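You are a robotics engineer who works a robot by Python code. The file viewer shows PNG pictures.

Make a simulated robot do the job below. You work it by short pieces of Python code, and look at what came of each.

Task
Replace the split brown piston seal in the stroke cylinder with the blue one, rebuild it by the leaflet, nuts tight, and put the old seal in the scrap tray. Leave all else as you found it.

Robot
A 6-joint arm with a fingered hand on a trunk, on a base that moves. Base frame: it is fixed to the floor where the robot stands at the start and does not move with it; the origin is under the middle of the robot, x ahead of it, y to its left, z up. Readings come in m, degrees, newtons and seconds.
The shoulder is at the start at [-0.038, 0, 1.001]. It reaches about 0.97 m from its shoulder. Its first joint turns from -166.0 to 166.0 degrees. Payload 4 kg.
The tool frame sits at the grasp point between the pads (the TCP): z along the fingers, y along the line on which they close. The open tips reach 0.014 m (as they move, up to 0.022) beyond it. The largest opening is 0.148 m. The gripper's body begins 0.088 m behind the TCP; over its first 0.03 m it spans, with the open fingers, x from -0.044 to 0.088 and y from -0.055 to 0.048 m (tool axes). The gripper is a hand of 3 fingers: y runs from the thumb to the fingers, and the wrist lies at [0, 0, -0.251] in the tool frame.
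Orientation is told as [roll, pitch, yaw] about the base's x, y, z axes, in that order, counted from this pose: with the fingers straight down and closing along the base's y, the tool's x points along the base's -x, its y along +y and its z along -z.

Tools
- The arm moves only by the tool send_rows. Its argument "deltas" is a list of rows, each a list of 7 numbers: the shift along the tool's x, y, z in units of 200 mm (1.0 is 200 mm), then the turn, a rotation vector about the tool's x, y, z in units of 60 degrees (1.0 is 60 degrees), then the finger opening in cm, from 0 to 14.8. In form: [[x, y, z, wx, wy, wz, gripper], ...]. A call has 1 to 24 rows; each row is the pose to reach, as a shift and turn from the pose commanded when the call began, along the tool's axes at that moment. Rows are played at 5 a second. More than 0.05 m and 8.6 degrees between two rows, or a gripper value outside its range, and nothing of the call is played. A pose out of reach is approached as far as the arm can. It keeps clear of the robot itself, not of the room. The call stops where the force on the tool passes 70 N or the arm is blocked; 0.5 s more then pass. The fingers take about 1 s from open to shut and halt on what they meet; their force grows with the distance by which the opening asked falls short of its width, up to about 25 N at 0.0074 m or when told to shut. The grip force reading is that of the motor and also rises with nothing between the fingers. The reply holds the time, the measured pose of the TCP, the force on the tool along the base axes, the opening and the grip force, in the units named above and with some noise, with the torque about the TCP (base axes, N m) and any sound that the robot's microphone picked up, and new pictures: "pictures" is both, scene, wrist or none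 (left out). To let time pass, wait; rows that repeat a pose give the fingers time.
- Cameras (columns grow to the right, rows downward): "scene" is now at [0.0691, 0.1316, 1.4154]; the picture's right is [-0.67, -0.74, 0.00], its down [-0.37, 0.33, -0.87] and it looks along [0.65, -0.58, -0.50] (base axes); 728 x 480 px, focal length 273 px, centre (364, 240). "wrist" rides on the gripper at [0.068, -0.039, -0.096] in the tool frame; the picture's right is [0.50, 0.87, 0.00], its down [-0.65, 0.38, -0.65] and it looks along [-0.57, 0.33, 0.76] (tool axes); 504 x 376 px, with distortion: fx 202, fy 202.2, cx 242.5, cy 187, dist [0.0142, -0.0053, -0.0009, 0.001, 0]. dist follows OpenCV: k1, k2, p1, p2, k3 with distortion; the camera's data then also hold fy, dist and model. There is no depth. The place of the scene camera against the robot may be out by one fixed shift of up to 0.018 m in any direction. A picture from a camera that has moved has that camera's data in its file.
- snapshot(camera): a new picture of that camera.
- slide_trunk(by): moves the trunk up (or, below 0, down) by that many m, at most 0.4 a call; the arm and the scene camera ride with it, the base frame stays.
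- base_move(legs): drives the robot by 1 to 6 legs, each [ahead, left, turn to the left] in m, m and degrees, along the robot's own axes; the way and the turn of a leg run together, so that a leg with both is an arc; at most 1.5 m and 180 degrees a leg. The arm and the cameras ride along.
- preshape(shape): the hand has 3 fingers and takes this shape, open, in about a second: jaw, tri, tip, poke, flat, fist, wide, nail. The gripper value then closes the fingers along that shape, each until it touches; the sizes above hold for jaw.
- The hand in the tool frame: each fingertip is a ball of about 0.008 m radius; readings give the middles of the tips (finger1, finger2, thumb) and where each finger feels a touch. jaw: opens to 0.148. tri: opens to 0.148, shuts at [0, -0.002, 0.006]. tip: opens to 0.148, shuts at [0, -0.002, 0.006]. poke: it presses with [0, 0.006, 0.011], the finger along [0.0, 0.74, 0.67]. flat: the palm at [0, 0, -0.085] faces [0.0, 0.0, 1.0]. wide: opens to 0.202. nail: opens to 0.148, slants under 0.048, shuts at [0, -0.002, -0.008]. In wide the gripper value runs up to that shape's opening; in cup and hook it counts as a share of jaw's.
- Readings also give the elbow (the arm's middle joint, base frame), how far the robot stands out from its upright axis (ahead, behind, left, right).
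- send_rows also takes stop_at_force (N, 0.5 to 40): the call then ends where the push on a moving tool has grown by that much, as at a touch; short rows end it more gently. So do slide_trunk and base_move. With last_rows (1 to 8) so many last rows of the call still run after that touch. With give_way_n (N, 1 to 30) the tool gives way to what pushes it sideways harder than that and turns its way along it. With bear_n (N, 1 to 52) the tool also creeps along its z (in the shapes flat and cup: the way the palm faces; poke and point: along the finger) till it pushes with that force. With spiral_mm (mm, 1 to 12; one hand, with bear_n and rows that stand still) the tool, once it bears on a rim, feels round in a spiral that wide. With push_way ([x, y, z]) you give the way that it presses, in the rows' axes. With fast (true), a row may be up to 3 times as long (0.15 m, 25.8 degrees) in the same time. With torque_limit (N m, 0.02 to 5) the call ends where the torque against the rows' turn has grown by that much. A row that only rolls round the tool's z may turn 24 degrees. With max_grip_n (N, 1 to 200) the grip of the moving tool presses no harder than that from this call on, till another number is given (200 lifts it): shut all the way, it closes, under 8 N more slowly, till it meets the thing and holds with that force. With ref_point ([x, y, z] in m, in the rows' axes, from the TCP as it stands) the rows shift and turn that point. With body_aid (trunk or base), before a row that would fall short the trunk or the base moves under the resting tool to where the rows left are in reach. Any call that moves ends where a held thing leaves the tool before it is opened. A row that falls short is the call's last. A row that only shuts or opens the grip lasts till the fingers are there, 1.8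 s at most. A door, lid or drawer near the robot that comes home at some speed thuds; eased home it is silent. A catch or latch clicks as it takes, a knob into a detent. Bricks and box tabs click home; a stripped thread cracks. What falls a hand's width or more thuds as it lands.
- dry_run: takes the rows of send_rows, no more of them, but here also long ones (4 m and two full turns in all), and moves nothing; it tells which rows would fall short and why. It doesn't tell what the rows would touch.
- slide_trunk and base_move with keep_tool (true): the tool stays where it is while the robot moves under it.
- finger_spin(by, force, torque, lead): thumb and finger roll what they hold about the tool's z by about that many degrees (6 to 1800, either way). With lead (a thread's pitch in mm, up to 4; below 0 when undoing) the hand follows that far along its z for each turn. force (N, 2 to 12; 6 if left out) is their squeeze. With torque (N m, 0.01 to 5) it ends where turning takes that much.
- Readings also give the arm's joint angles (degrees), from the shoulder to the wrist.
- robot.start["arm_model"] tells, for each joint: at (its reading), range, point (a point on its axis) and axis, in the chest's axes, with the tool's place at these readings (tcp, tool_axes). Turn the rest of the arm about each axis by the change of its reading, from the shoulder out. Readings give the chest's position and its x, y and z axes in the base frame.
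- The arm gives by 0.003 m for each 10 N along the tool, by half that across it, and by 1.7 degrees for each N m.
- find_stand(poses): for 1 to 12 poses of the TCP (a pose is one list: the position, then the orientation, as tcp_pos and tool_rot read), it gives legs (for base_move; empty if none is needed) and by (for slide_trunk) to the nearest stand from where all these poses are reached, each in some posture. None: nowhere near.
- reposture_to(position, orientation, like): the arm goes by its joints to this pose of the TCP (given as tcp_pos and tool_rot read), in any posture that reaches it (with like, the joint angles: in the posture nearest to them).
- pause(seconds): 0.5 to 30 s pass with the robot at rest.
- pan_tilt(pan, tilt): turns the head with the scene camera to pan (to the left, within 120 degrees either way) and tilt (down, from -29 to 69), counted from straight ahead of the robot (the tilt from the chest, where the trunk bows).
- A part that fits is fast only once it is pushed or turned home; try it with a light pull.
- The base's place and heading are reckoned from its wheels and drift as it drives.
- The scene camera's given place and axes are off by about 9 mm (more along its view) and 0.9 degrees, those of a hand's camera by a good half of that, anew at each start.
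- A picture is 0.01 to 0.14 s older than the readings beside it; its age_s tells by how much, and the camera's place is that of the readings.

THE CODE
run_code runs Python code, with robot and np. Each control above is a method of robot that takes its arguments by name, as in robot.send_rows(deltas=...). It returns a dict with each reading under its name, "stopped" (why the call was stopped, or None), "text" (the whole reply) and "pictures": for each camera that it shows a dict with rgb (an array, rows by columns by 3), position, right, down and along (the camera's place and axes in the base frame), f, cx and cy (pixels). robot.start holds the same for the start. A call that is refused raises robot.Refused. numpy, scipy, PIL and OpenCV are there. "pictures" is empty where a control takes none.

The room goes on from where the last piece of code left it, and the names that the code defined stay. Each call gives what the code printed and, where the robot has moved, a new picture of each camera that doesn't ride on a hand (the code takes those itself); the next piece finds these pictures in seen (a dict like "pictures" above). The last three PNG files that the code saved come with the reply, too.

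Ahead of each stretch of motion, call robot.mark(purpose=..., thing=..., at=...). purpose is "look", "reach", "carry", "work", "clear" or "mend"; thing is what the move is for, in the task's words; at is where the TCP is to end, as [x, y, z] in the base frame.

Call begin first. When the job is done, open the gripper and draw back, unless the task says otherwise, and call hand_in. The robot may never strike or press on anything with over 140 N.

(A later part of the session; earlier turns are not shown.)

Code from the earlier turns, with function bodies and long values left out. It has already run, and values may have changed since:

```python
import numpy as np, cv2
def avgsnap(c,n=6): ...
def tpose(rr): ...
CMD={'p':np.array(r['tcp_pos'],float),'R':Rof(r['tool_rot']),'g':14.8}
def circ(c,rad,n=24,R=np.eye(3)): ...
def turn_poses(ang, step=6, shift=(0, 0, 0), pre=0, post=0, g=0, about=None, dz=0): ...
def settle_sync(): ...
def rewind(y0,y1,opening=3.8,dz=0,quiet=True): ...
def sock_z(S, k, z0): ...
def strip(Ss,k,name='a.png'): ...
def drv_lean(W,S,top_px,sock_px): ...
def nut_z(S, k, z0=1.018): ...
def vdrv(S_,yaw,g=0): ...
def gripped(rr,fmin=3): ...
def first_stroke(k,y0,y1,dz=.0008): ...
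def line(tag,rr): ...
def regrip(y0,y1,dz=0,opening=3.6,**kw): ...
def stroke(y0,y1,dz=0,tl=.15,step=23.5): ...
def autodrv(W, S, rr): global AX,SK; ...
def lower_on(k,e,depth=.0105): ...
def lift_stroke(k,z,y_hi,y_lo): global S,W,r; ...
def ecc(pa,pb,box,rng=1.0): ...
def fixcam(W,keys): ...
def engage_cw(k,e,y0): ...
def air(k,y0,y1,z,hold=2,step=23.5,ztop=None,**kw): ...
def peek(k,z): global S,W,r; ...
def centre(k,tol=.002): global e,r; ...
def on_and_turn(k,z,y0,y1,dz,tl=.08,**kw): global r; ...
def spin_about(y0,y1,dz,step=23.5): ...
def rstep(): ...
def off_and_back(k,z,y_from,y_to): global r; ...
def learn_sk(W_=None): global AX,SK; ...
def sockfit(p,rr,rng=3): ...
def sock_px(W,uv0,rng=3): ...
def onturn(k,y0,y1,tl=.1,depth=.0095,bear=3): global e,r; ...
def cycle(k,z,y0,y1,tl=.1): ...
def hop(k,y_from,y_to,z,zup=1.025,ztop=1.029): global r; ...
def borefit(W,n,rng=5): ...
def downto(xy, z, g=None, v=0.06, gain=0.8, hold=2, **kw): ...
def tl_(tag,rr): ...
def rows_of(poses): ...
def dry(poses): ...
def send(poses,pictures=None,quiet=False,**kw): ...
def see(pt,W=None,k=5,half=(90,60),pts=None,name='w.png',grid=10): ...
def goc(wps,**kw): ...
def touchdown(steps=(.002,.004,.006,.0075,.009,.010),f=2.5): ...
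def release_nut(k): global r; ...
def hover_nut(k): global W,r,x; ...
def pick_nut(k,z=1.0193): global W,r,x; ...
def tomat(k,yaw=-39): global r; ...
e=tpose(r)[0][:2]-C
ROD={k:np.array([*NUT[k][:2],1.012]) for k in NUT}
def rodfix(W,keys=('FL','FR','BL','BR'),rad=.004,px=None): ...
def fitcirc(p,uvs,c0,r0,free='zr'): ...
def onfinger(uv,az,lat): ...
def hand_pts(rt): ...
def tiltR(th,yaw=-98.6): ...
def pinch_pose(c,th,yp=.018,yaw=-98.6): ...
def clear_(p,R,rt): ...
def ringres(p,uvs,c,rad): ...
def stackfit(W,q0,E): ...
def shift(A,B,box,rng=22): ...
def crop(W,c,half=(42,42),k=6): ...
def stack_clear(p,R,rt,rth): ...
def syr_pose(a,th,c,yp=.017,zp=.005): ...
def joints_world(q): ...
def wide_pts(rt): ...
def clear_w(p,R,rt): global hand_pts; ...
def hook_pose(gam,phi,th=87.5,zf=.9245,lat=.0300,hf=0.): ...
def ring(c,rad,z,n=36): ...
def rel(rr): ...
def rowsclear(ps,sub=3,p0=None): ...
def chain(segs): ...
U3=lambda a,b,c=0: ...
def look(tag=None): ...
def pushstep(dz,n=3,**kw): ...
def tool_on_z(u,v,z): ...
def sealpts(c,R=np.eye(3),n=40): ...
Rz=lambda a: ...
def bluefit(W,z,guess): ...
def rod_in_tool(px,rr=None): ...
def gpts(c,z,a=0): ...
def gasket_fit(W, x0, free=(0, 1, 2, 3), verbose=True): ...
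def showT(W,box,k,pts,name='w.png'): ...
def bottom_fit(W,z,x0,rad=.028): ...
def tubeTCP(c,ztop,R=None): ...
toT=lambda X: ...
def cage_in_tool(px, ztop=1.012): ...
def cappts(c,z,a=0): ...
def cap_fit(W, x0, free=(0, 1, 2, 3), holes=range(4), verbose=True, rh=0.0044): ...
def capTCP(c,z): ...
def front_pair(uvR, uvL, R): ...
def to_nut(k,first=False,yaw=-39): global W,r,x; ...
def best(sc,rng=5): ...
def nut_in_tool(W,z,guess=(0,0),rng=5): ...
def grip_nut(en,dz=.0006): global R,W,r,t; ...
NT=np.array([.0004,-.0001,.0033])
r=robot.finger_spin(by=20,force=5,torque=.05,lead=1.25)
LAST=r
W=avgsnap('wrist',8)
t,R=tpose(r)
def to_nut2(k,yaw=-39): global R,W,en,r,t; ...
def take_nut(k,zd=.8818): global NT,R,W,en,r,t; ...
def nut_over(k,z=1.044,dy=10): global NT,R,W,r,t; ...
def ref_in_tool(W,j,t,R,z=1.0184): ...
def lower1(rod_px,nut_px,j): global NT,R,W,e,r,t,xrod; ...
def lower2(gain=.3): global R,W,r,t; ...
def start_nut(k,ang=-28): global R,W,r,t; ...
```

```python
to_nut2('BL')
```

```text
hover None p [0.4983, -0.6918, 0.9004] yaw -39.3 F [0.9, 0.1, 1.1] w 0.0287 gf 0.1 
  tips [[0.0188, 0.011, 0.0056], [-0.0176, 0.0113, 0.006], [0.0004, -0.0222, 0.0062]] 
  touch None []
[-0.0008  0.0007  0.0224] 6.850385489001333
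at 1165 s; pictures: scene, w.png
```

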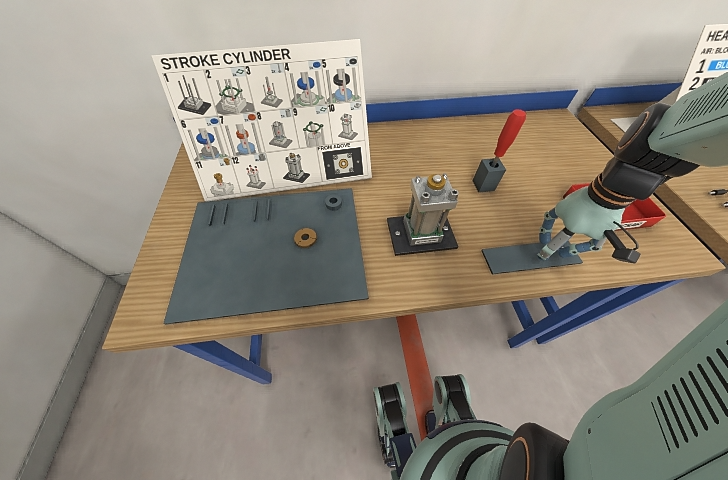

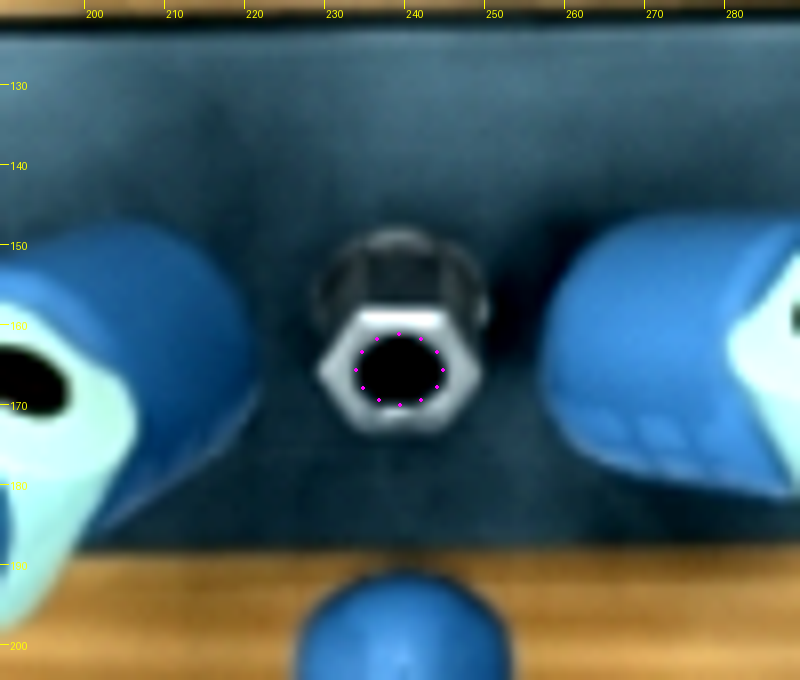

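```python
take_nut('BL')
assert gripped(r,2)
nut_over('BL')
```

```text
down None p [0.4987, -0.6915, 0.8826] yaw -39.3 F [0.5, -0.3, -0.3] w 0.0287 gf 0.1 
  tips [[0.0188, 0.011, 0.0056], [-0.0176, 0.0113, 0.006], [0.0004, -0.0222, 0.0062]] 
  touch None []
[0.0003 0.0004 0.0046] 6.930149800936046
close None p [0.5004, -0.6915, 0.8814] yaw -39.3 F [0.3, 0.5, -0.4] w 0.0159 gf 4.9 
  tips [[0.0108, 0.0071, 0.0037], [-0.0099, 0.0061, 0.0045], [-0.0003, -0.015, 0.0048]] 
  touch [[0.0061, 0.0036, 0.0035], [-0.0052, 0.0028, 0.0044], [0.0003, -0.0071, 0.0048]] []
[ 0.001  -0.0006  0.0034] 5.639261096477996
hover None p [0.6578, -0.4414, 1.0431] yaw 16.4 F [0.7, -1.0, -0.9] w 0.0163 gf 4.4 
  tips [[0.0108, 0.0071, 0.0037], [-0.0099, 0.0061, 0.0045], [-0.0003, -0.015, 0.0048]] 
  touch [[0.0067, 0.0035, 0.0044], [-0.006, 0.0029, 0.0038], [0.0, -0.0069, 0.0048]] []
[ 0.0008 -0.0006  0.0034] 3.704189711437858
at 1172 s; pictures: scene, a.png, w.png
```

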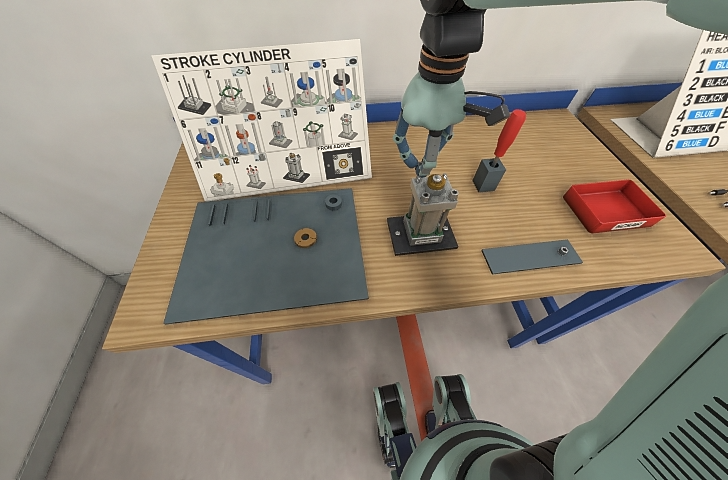

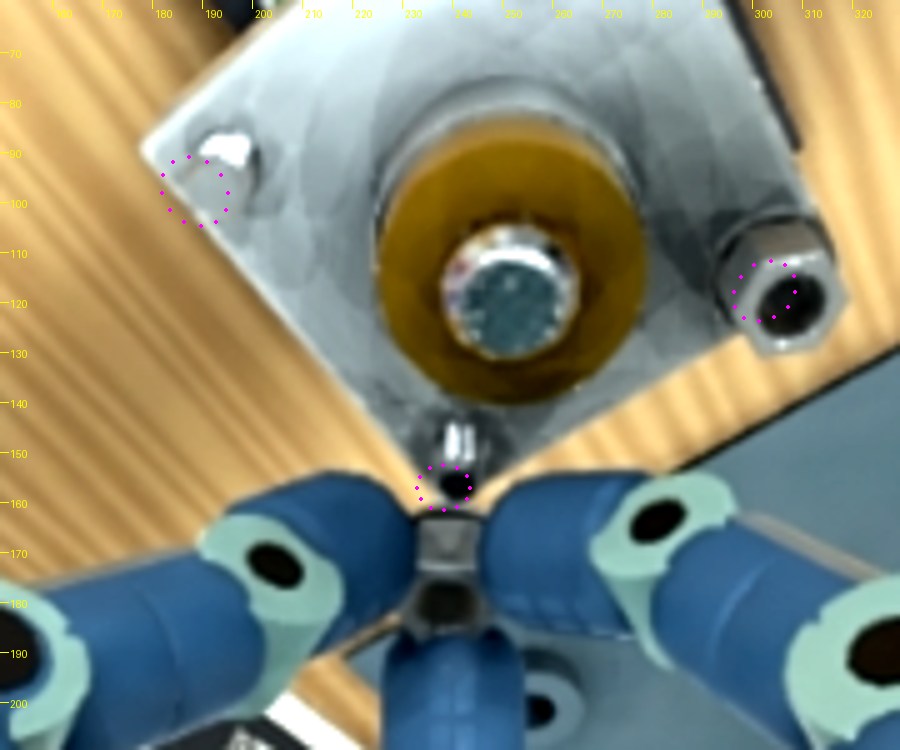

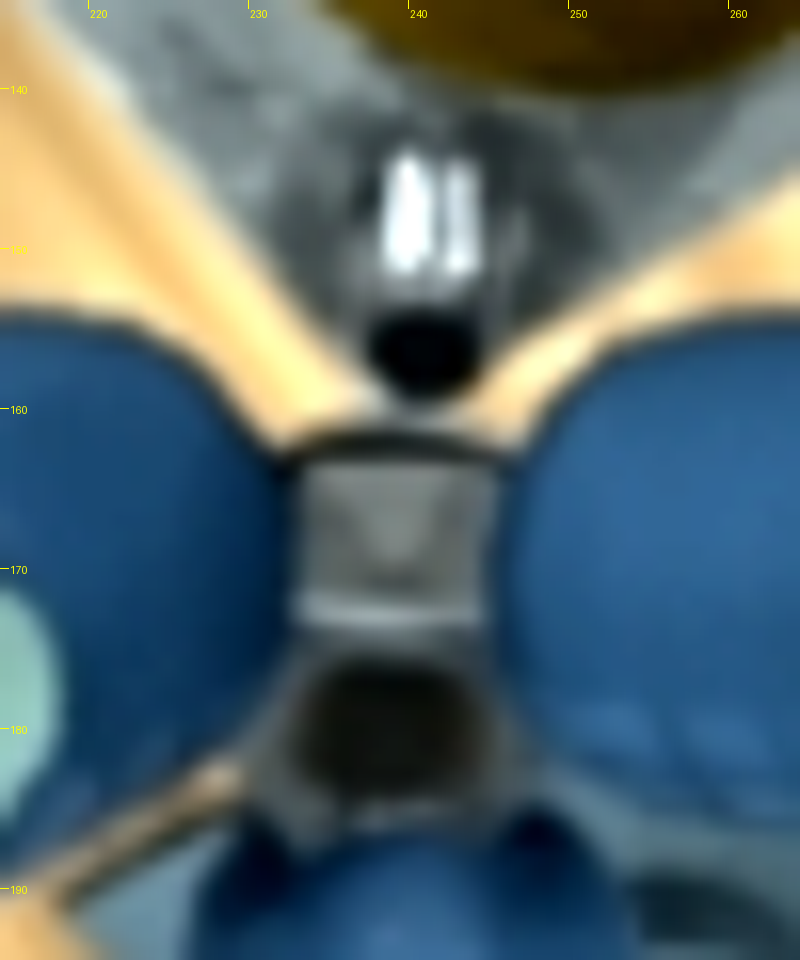

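```python
lower1((241.0,156.6),(238.8,180.2),'FL')
```

```text
rod [0.0017 0.0006 0.0311] nut [ 0.0008 -0.0005  0.0034] ref [0.0487 0.022  0.0246] 6.888879906612146
down None p [0.6581, -0.4422, 1.0305] yaw 16.4 F [0.4, -0.3, 1.0] w 0.0163 gf 4.7 
  tips [[0.0108, 0.0071, 0.0037], [-0.0099, 0.0061, 0.0045], [-0.0003, -0.015, 0.0048]] 
  touch [[0.0062, 0.0029, 0.0032], [-0.0048, 0.0036, 0.004], [0.0001, -0.0071, 0.0044]] []
rod [0.0011 0.0014 0.0185] e [0.0003 0.0019 0.0151] 7.071459509327206
at 1173 s; pictures: scene, w.png
```

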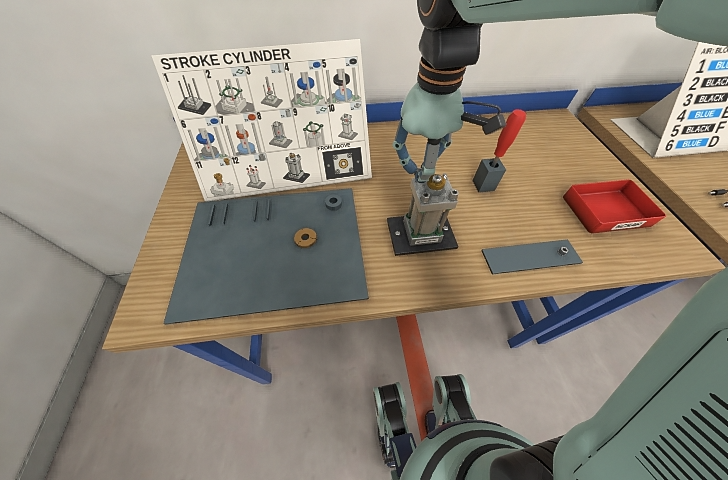

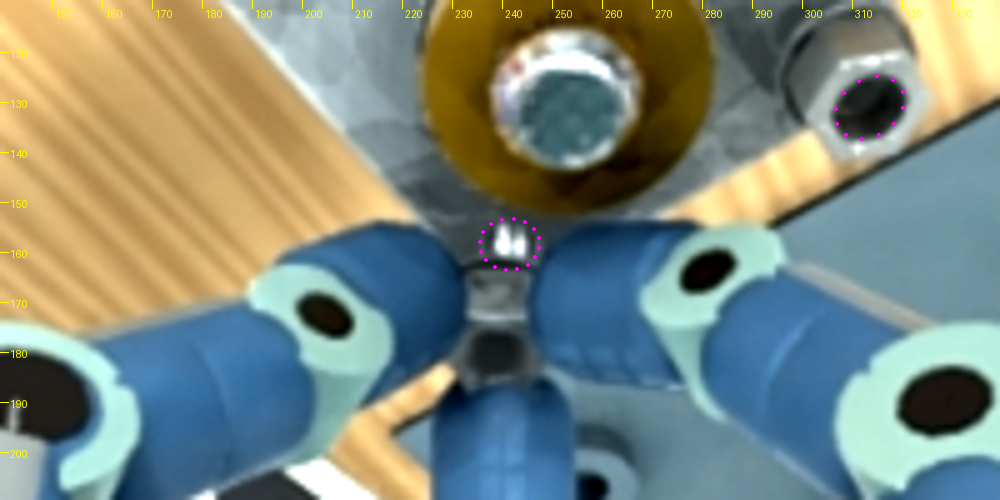

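```python
def lower1b(j,gain=.8,dz=.0015):
    global r,W,t,R,xrod,e
    q0,_=ref_in_tool(W,j,t,R);p=CMD['p']+R@np.r_[e[:2],0]*gain
    r=send([(p-[0,0,dz/2],CMD['R'],1.0),(p-[0,0,dz],CMD['R'],1.0),(p-[0,0,dz],CMD['R'],1.0)],stop_at_force=2,quiet=True);tl_('nudge',r)
    W=avgsnap('wrist',10);t,R=tpose(r);q1,s1=ref_in_tool(W,j,t,R);xrod=xrod+q1-q0;e=xrod-NT;print('rod',xrod,'e',e,s1)
    showT(W,(140,110,340,210),5,circ(xrod+[0,0,.0115],.0045,16)+circ(q1,.0039,12))
lower1b('FL')
```

```text
nudge None p [0.6562, -0.4413, 1.0295] yaw 16.4 F [0.5, 0.1, -0.5] w 0.0163 gf 4.7 
  tips [[0.0108, 0.0071, 0.0037], [-0.0099, 0.0061, 0.0045], [-0.0001, -0.0133, 0.0052]] 
  touch [[0.0061, 0.0045, 0.0036], [-0.0048, 0.0034, 0.0042], [-0.0002, -0.0068, 0.004]] []
rod [-0.0004 -0.0006  0.0175] e [-0.0011 -0.0001  0.0141] 6.919339737160546
at 1173 s; pictures: scene, w.png
```

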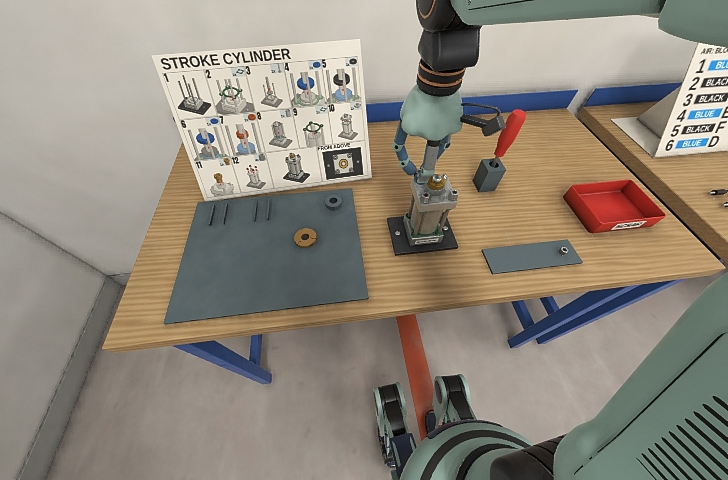

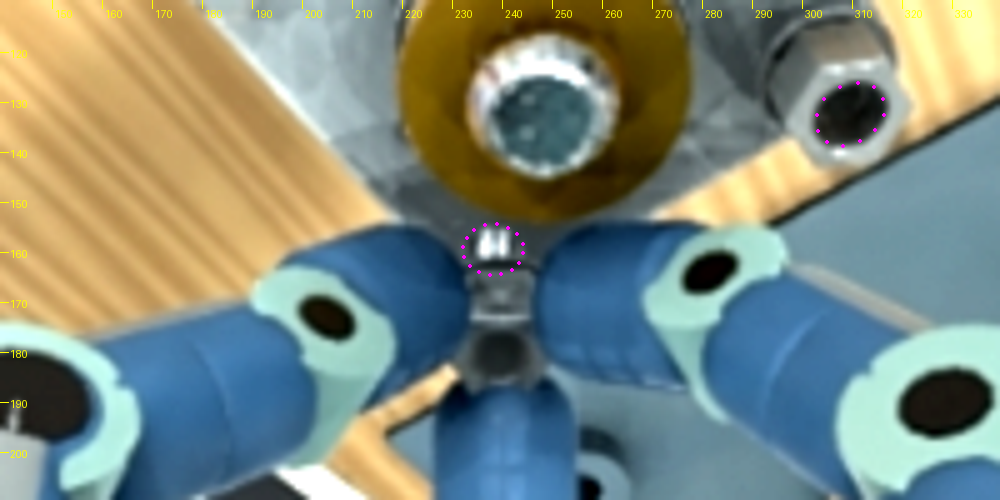

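```python
def lower2(gain=.3):
    global r,W,t,R
    p=CMD['p']+R@np.r_[e[:2],0]*gain;tot=CMD['p'][2]-(1.0183+NT[2])+.0008
    r=send([(p-[0,0,z],CMD['R'],1.0) for z in np.r_[.0008,np.linspace(.002,tot-.001,5),tot]],stop_at_force=2,quiet=True);tl_('on',r)
    W=avgsnap('wrist',8);t,R=tpose(r);print('nut top',t[2]-NT[2],nut_in_tool(W,NT[2]))
    showT(W,(140,110,340,210),5,None)
lower2(.4)
```

```text
on stopped in row 5: the force on the tool changed by as much as was asked; the commanded pose now lies on the row's line, as far along as the tool got p [0.6565, -0.4395, 1.0279] yaw 16.4 F [-0.1, -0.1, 1.1] w 0.0161 gf 4.8 
  tips [[0.0108, 0.0071, 0.0037], [-0.0101, 0.0071, 0.0046], [-0.0003, -0.0119, 0.0048]] 
  touch [[0.0069, 0.0033, 0.0032], [-0.0047, 0.004, 0.0038], [-0.0003, -0.0061, 0.0051]] []
nut top 1.0245000000000002 (array([0.0008, 0.0007, 0.0034]), np.float64(3.516549290980654))
at 1175 s; pictures: scene, w.png
```

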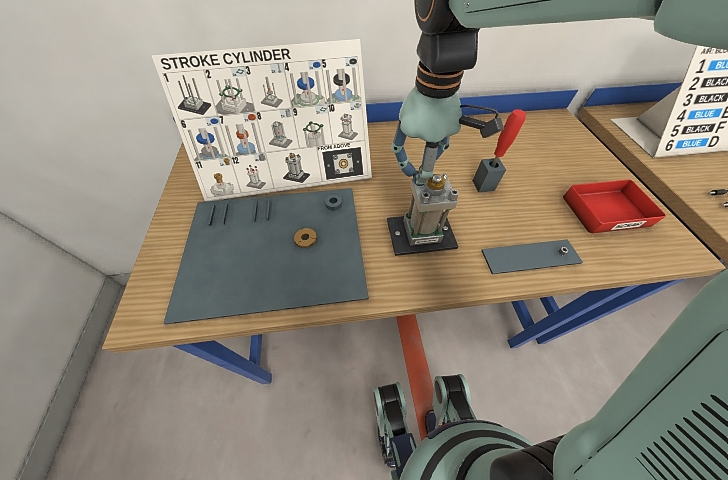

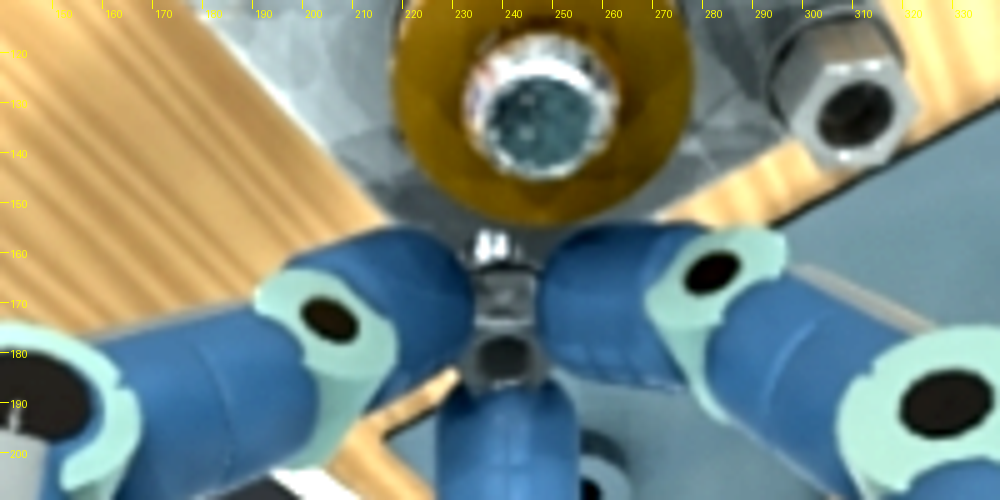

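```python
W=avgsnap('wrist',12);t,R=tpose(r)
q1,s1=ref_in_tool(W,'FL',t,R);print(q1,s1)
xrod=q1-np.array([0.0487,0.022,0.0246])+np.array([0.0017,0.0006,0.0311]);NT,s=nut_in_tool(W,.0034);print(xrod,NT,xrod-NT)
showT(W,(215,140,265,195),16,circ(xrod+[0,0,.0115],.0045,16)+circ(NT,.0039,12)+circ(NT+[0,0,.0125],.0075,24))
```

```text
[0.0471 0.0205 0.0094] 6.900833353474719
[ 0.0001 -0.0009  0.0159] [0.0008 0.0007 0.0034] [-0.0006 -0.0015  0.0125]
at 1175 s; pictures: w.png
```

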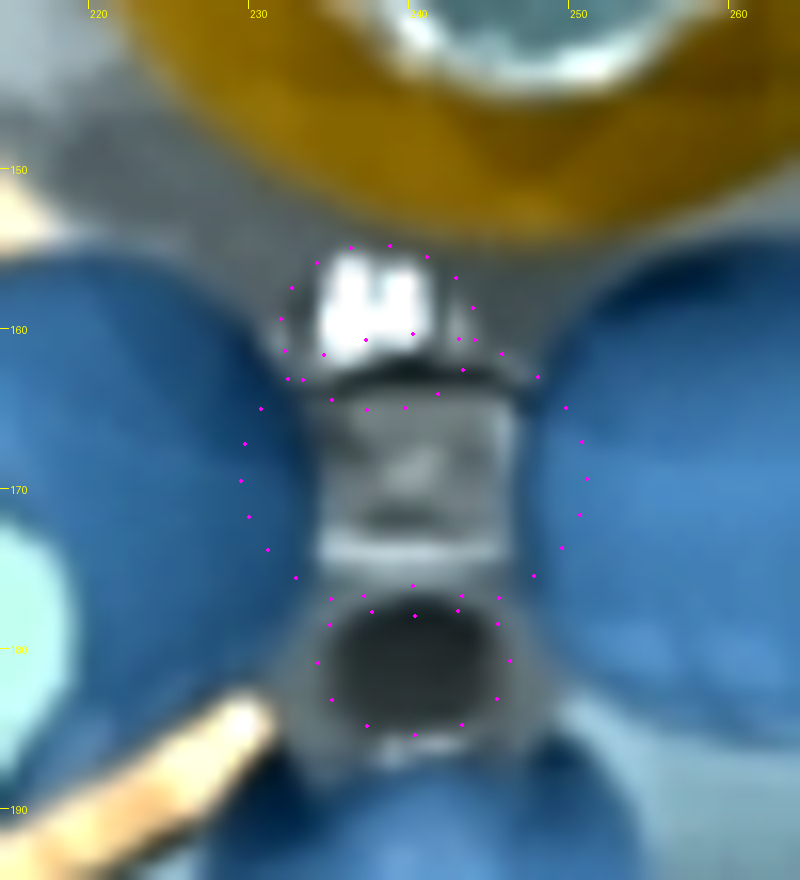

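```python
e=xrod-NT;print(CMD['p'],t)
q0,_=ref_in_tool(W,'FL',t,R);p=CMD['p']+R@np.r_[e[:2],0]*.7;p[2]=t[2]+.0006
r=send([(p,CMD['R'],1.0)]*3,quiet=True);tl_('nudge',r)
W=avgsnap('wrist',10);t,R=tpose(r);q1,s1=ref_in_tool(W,'FL',t,R);xrod=xrod+q1-q0;NT,s=nut_in_tool(W,.0034);e=xrod-NT;print(xrod,NT,e)
showT(W,(215,140,265,195),16,circ(xrod+[0,0,.0115],.0045,16)+circ(NT,.0039,12))
```

```text
[ 0.6568 -0.4405  1.0279] [ 0.6565 -0.4395  1.0279]
nudge None p [0.657, -0.4418, 1.0275] yaw 16.4 F [0.15, -0.01, -0.18] w 0.0166 gf 4.7 
  tips [[0.0108, 0.0071, 0.0037], [-0.0101, 0.0071, 0.0046], [-0.0002, -0.0127, 0.0034]] 
  touch [[0.0055, 0.0044, 0.0043], [-0.0051, 0.0029, 0.0043], [-0.0006, -0.0072, 0.0039]] []
[0.0009 0.0004 0.0155] [ 0.0009 -0.0001  0.0034] [-0.      0.0005  0.0121]
at 1176 s; pictures: scene, w.png
```

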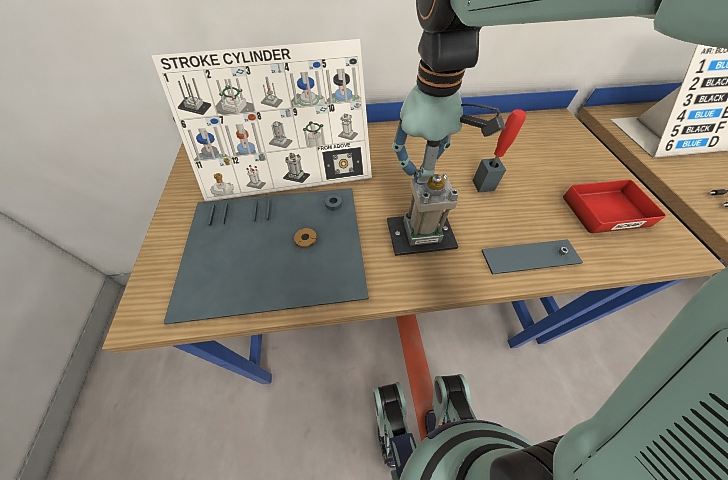

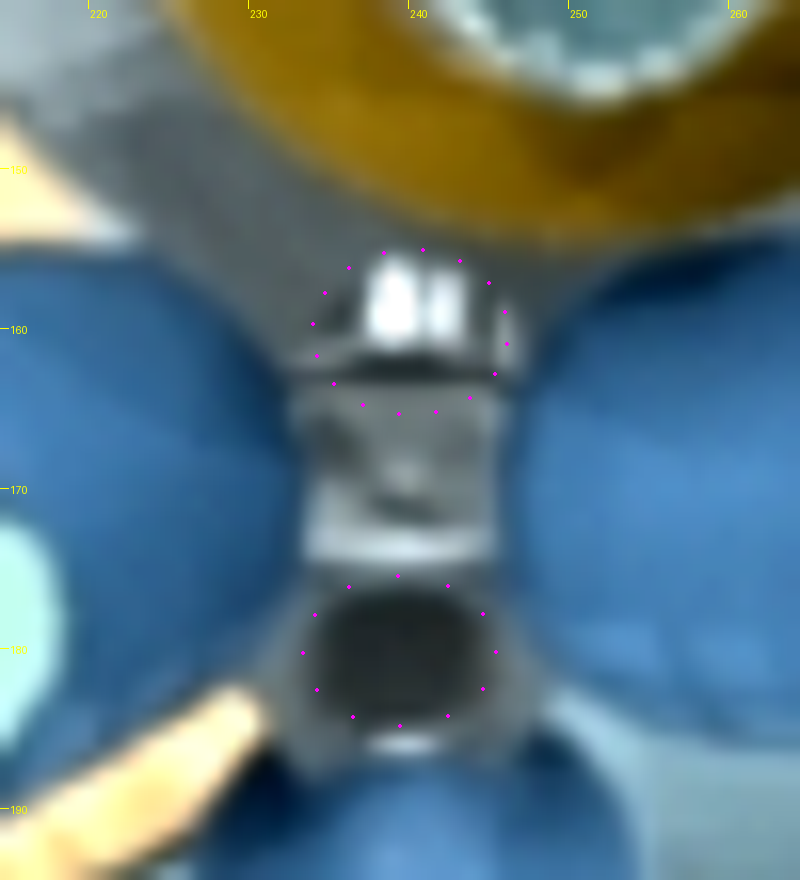

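```python
lower2(.2)
```

```text
on stopped in row 7: the force on the tool changed by as much as was asked; the commanded pose now lies on the row's line, as far along as the tool got p [0.6576, -0.4417, 1.0201] yaw 16.4 F [-1.5, -1.0, 0.1] w 0.016 gf 4.3 
  tips [[0.0111, 0.007, 0.0056], [-0.0101, 0.0071, 0.0046], [-0.0002, -0.0127, 0.0034]] 
  touch [[0.0063, 0.004, 0.0054], [-0.0044, 0.0028, 0.0045], [0.0001, -0.0072, 0.0041]] []
nut top 1.0167 (array([ 0.0011, -0.0003,  0.0034]), np.float64(4.032100355987265))
at 1178 s; pictures: scene, w.png
```

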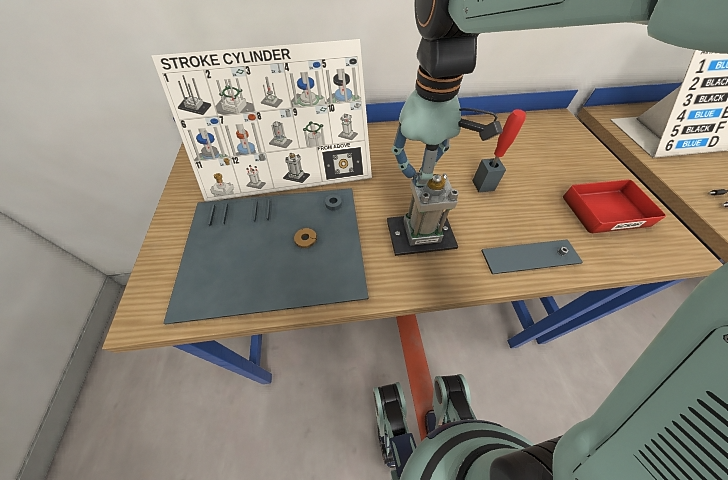

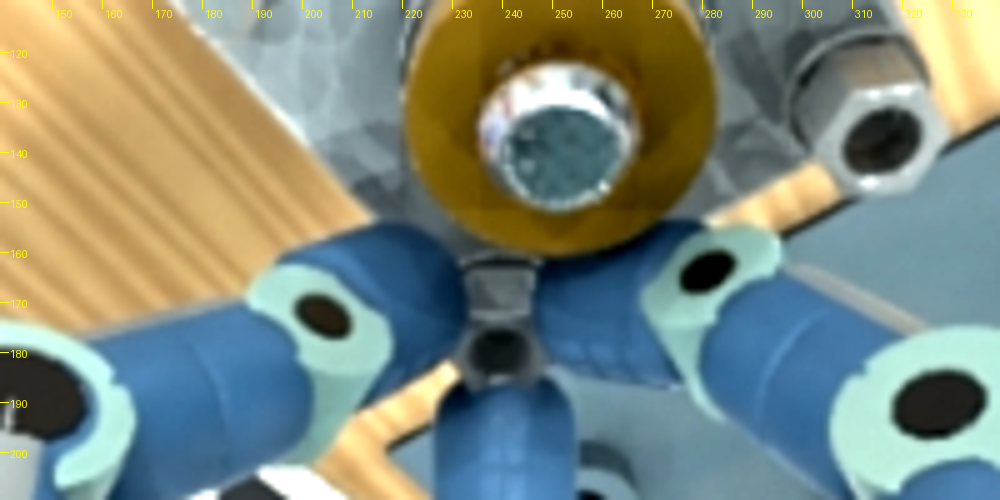

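```python
start_nut('BL');import shutil;shutil.copy('w.png','a.png');showT(W,(140,110,340,210),5,None,name='a.png')
assert not r['stopped']
to_nut2('BR',yaw=0)
```

```text
start None p [0.6579, -0.442, 1.0201] yaw -11.7 F [-1.6, 0.2, 0.3] w 0.0157 gf 3.0 
  tips [[0.0127, 0.0067, 0.0044], [-0.0105, 0.0067, 0.0054], [0.0003, -0.0137, 0.0057]] 
  touch [[0.0052, 0.0051, 0.0055], [-0.0051, 0.0029, 0.0051], [0.0008, -0.0066, 0.0047]] []
open None p [0.6569, -0.4427, 1.0263] yaw -11.6 F [0.5, -0.2, -0.1] w 0.0235 gf 0.0 
  tips [[0.0158, 0.0098, 0.0058], [-0.015, 0.0105, 0.0052], [0.0, -0.0203, 0.0054]] 
  touch None []
hover None p [0.494, -0.7338, 0.9015] yaw -0.3 F [0.2, -0.2, 1.1] w 0.0276 gf 0.1 
  tips [[0.0176, 0.0108, 0.0064], [-0.0195, 0.0114, 0.0066], [0.0003, -0.0212, 0.0059]] 
  touch None []
[-0.0002  0.0011  0.0235] 6.103050165572117
at 1184 s; pictures: scene, a.png, w.png
```

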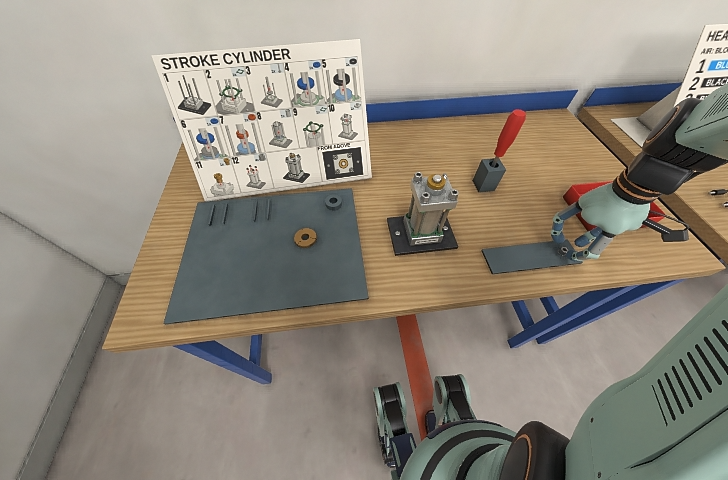

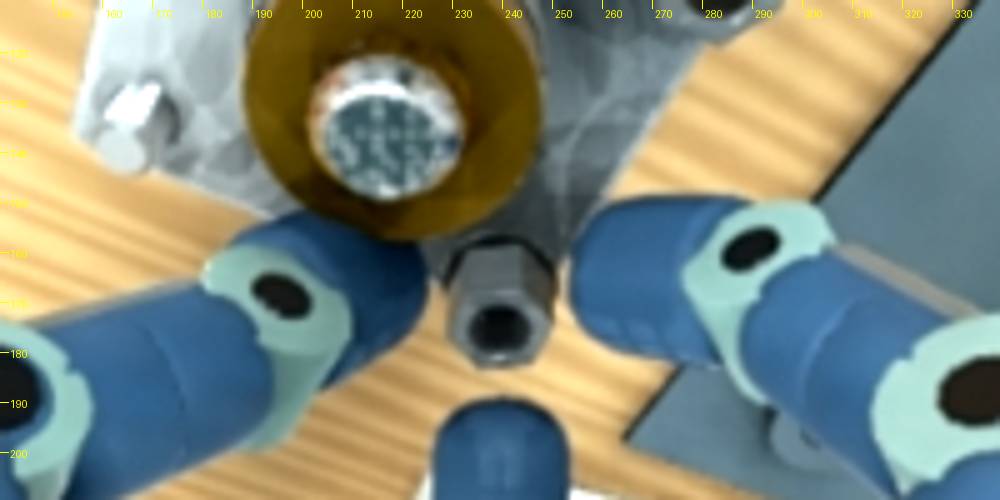

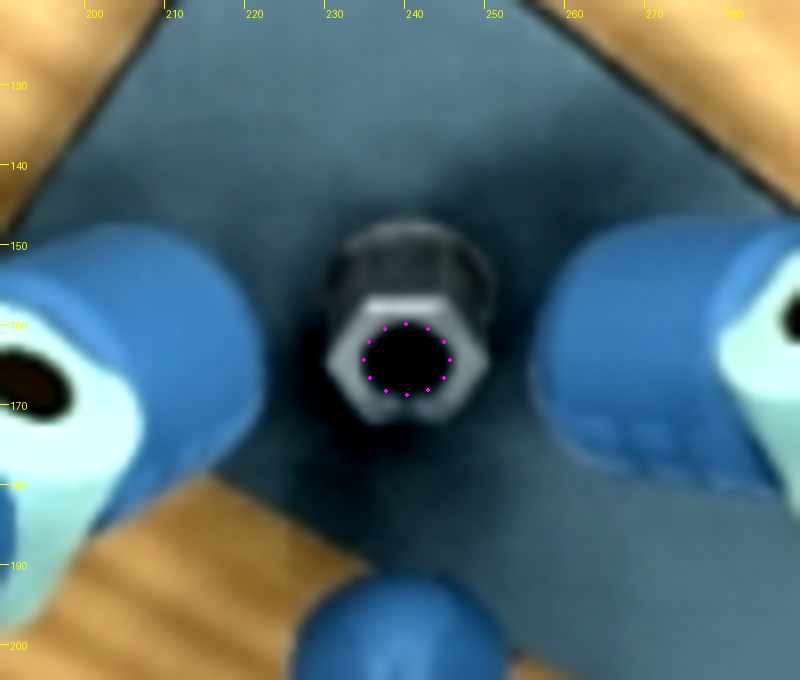

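```python
take_nut('BR')
assert gripped(r,2)
nut_over('BR')
```

```text
down None p [0.4968, -0.7327, 0.8816] yaw -0.3 F [-0.2, 0.1, -0.8] w 0.0276 gf 0.0 
  tips [[0.0176, 0.0108, 0.0064], [-0.0195, 0.0114, 0.0066], [0.0003, -0.0212, 0.0059]] 
  touch None []
[ 0.0009 -0.0008  0.0036] 7.011548097991039
close None p [0.494, -0.7345, 0.8813] yaw -0.3 F [-0.3, -0.2, -0.3] w 0.013 gf 4.3 
  tips [[0.0111, 0.0056, 0.0045], [-0.0106, 0.0056, 0.0054], [0.0003, -0.0125, 0.0049]] 
  touch [[0.0062, 0.0034, 0.0047], [-0.0047, 0.0034, 0.0049], [-0.0001, -0.0068, 0.005]] []
[ 0.0014 -0.0005  0.0033] 5.255377269878045
hover None p [0.6519, -0.4933, 1.0434] yaw 46.6 F [0.7, -0.5, 0.0] w 0.0129 gf 4.7 
  tips [[0.0111, 0.0056, 0.0045], [-0.0106, 0.0056, 0.0054], [0.0003, -0.0125, 0.0049]] 
  touch [[0.0062, 0.003, 0.0056], [-0.0054, 0.0029, 0.0054], [0.0, -0.0072, 0.0055]] []
[ 0.0012 -0.0004  0.0033] 3.8415537291341337
at 1190 s; pictures: scene, a.png, w.png
```

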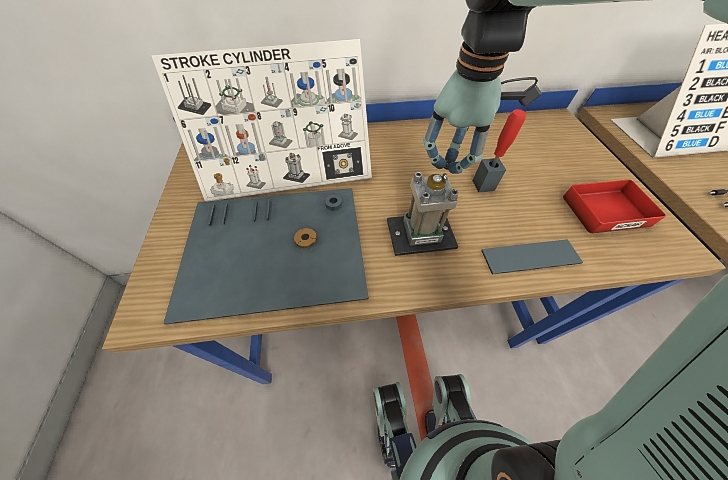

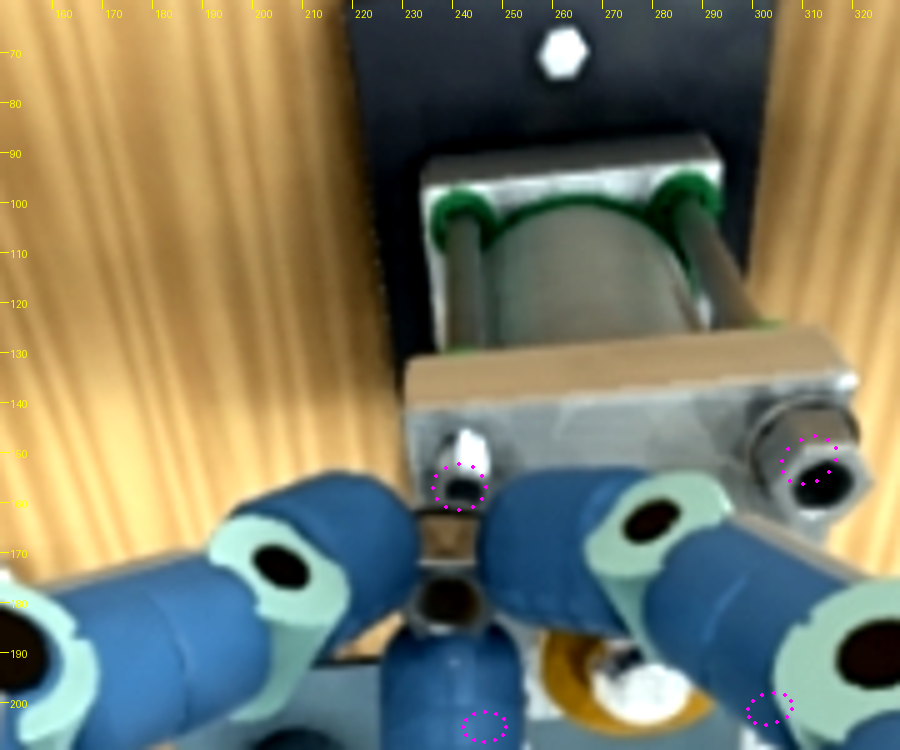

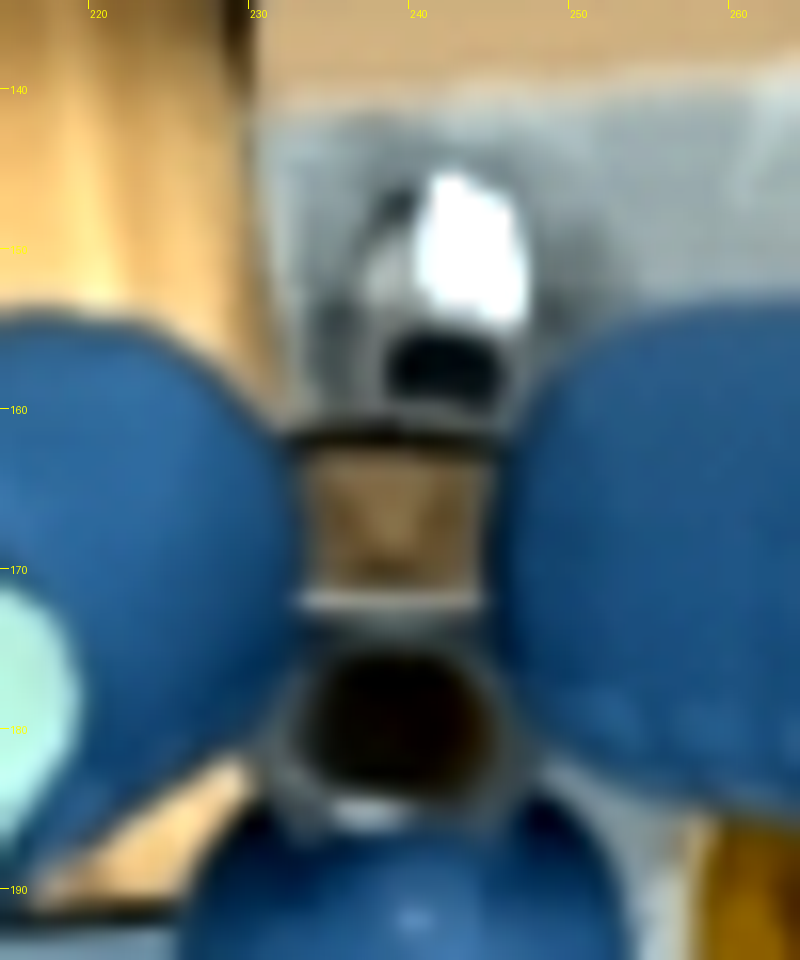

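```python
lower1((242.2,157.8),(239.2,179.7),'FR')
NT,s=nut_in_tool(W,NT[2]);e=xrod-NT;print(NT,e)
showT(W,(215,140,265,195),16,circ(xrod+[0,0,.0115],.0045,16)+circ(NT,.0039,12),name='a.png')
```

```text
rod [0.0011 0.002  0.0314] nut [ 0.0013 -0.0005  0.0033] ref [0.0309 0.0441 0.0248] 6.769924066536539
down None p [0.649, -0.4917, 1.0312] yaw 46.6 F [-1.2, -0.2, -0.3] w 0.0129 gf 4.7 
  tips [[0.0111, 0.0056, 0.0045], [-0.0106, 0.0056, 0.0054], [0.0003, -0.0125, 0.0049]] 
  touch [[0.006, 0.0034, 0.0056], [-0.0054, 0.0036, 0.0044], [0.0001, -0.0074, 0.0051]] []
rod [0.0014 0.0005 0.0192] e [0.     0.001  0.0159] 6.491952243935373
[ 0.0012 -0.0004  0.0033] [0.0002 0.0008 0.0159]
at 1191 s; pictures: scene, w.png, a.png
```

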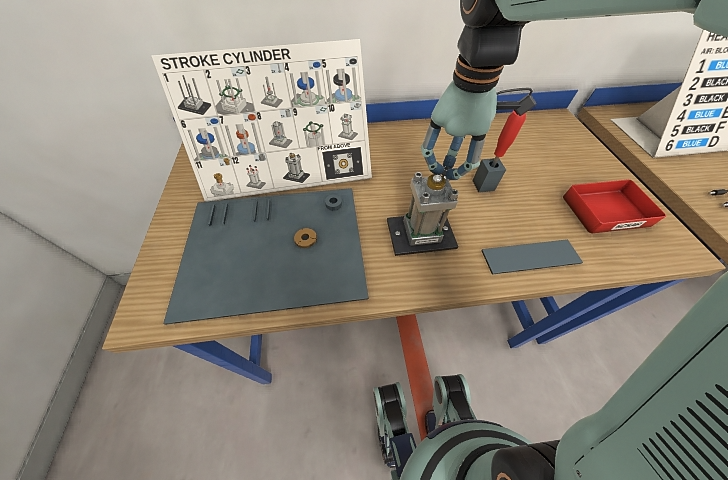

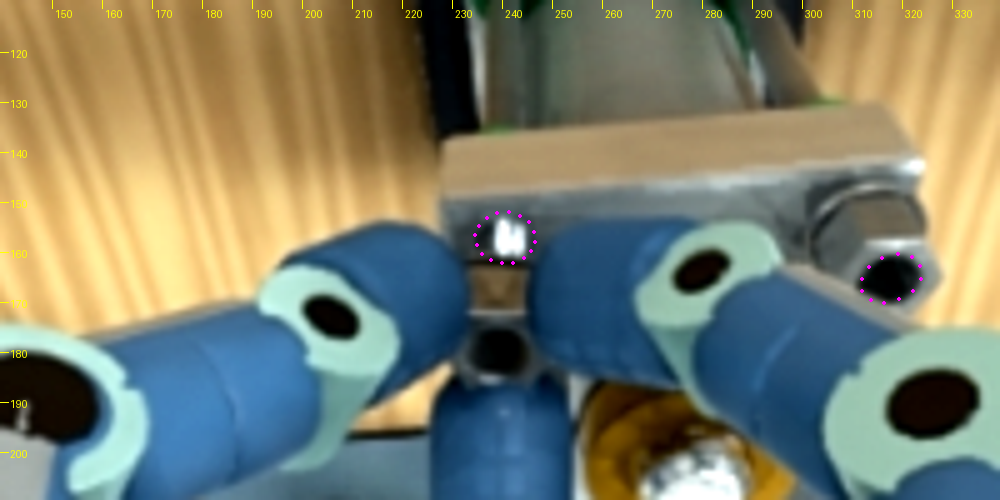

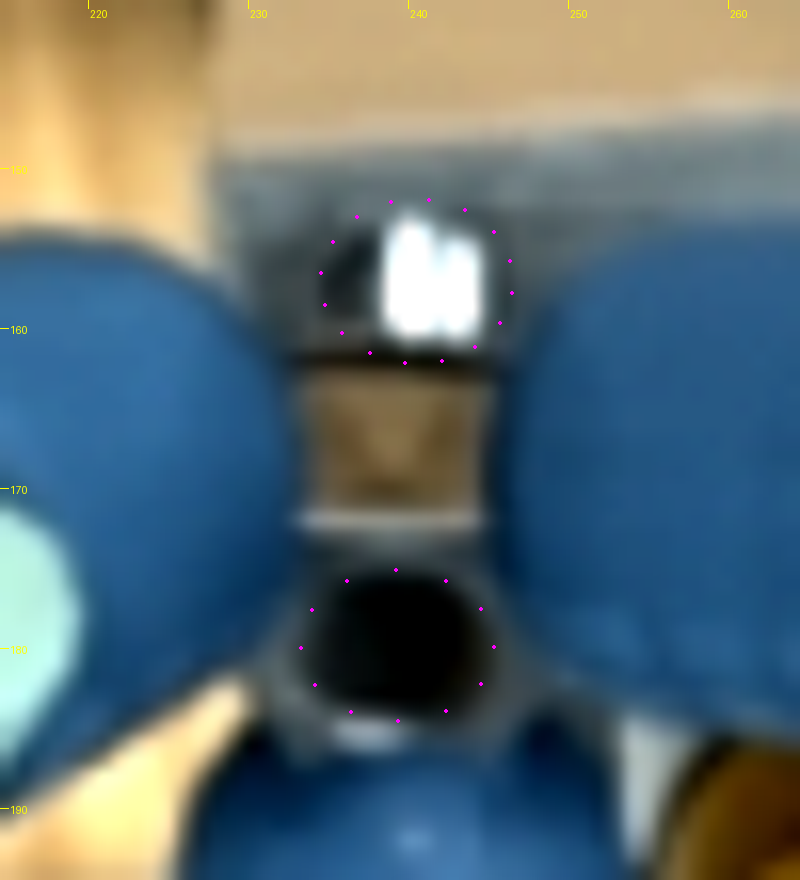

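```python
lower2(.4)
```

```text
on None p [0.6494, -0.4922, 1.0217] yaw 46.6 F [0.3, -0.1, 1.1] w 0.0125 gf 5.4 
  tips [[0.0111, 0.0056, 0.0045], [-0.0106, 0.0056, 0.0054], [0.0003, -0.0125, 0.0049]] 
  touch [[0.0064, 0.002, 0.0053], [-0.0046, 0.0033, 0.0056], [-0.0006, -0.007, 0.005]] []
nut top 1.0184000000000002 (array([ 0.0011, -0.0004,  0.0033]), np.float64(3.8843535042892463))
at 1193 s; pictures: scene, w.png
```

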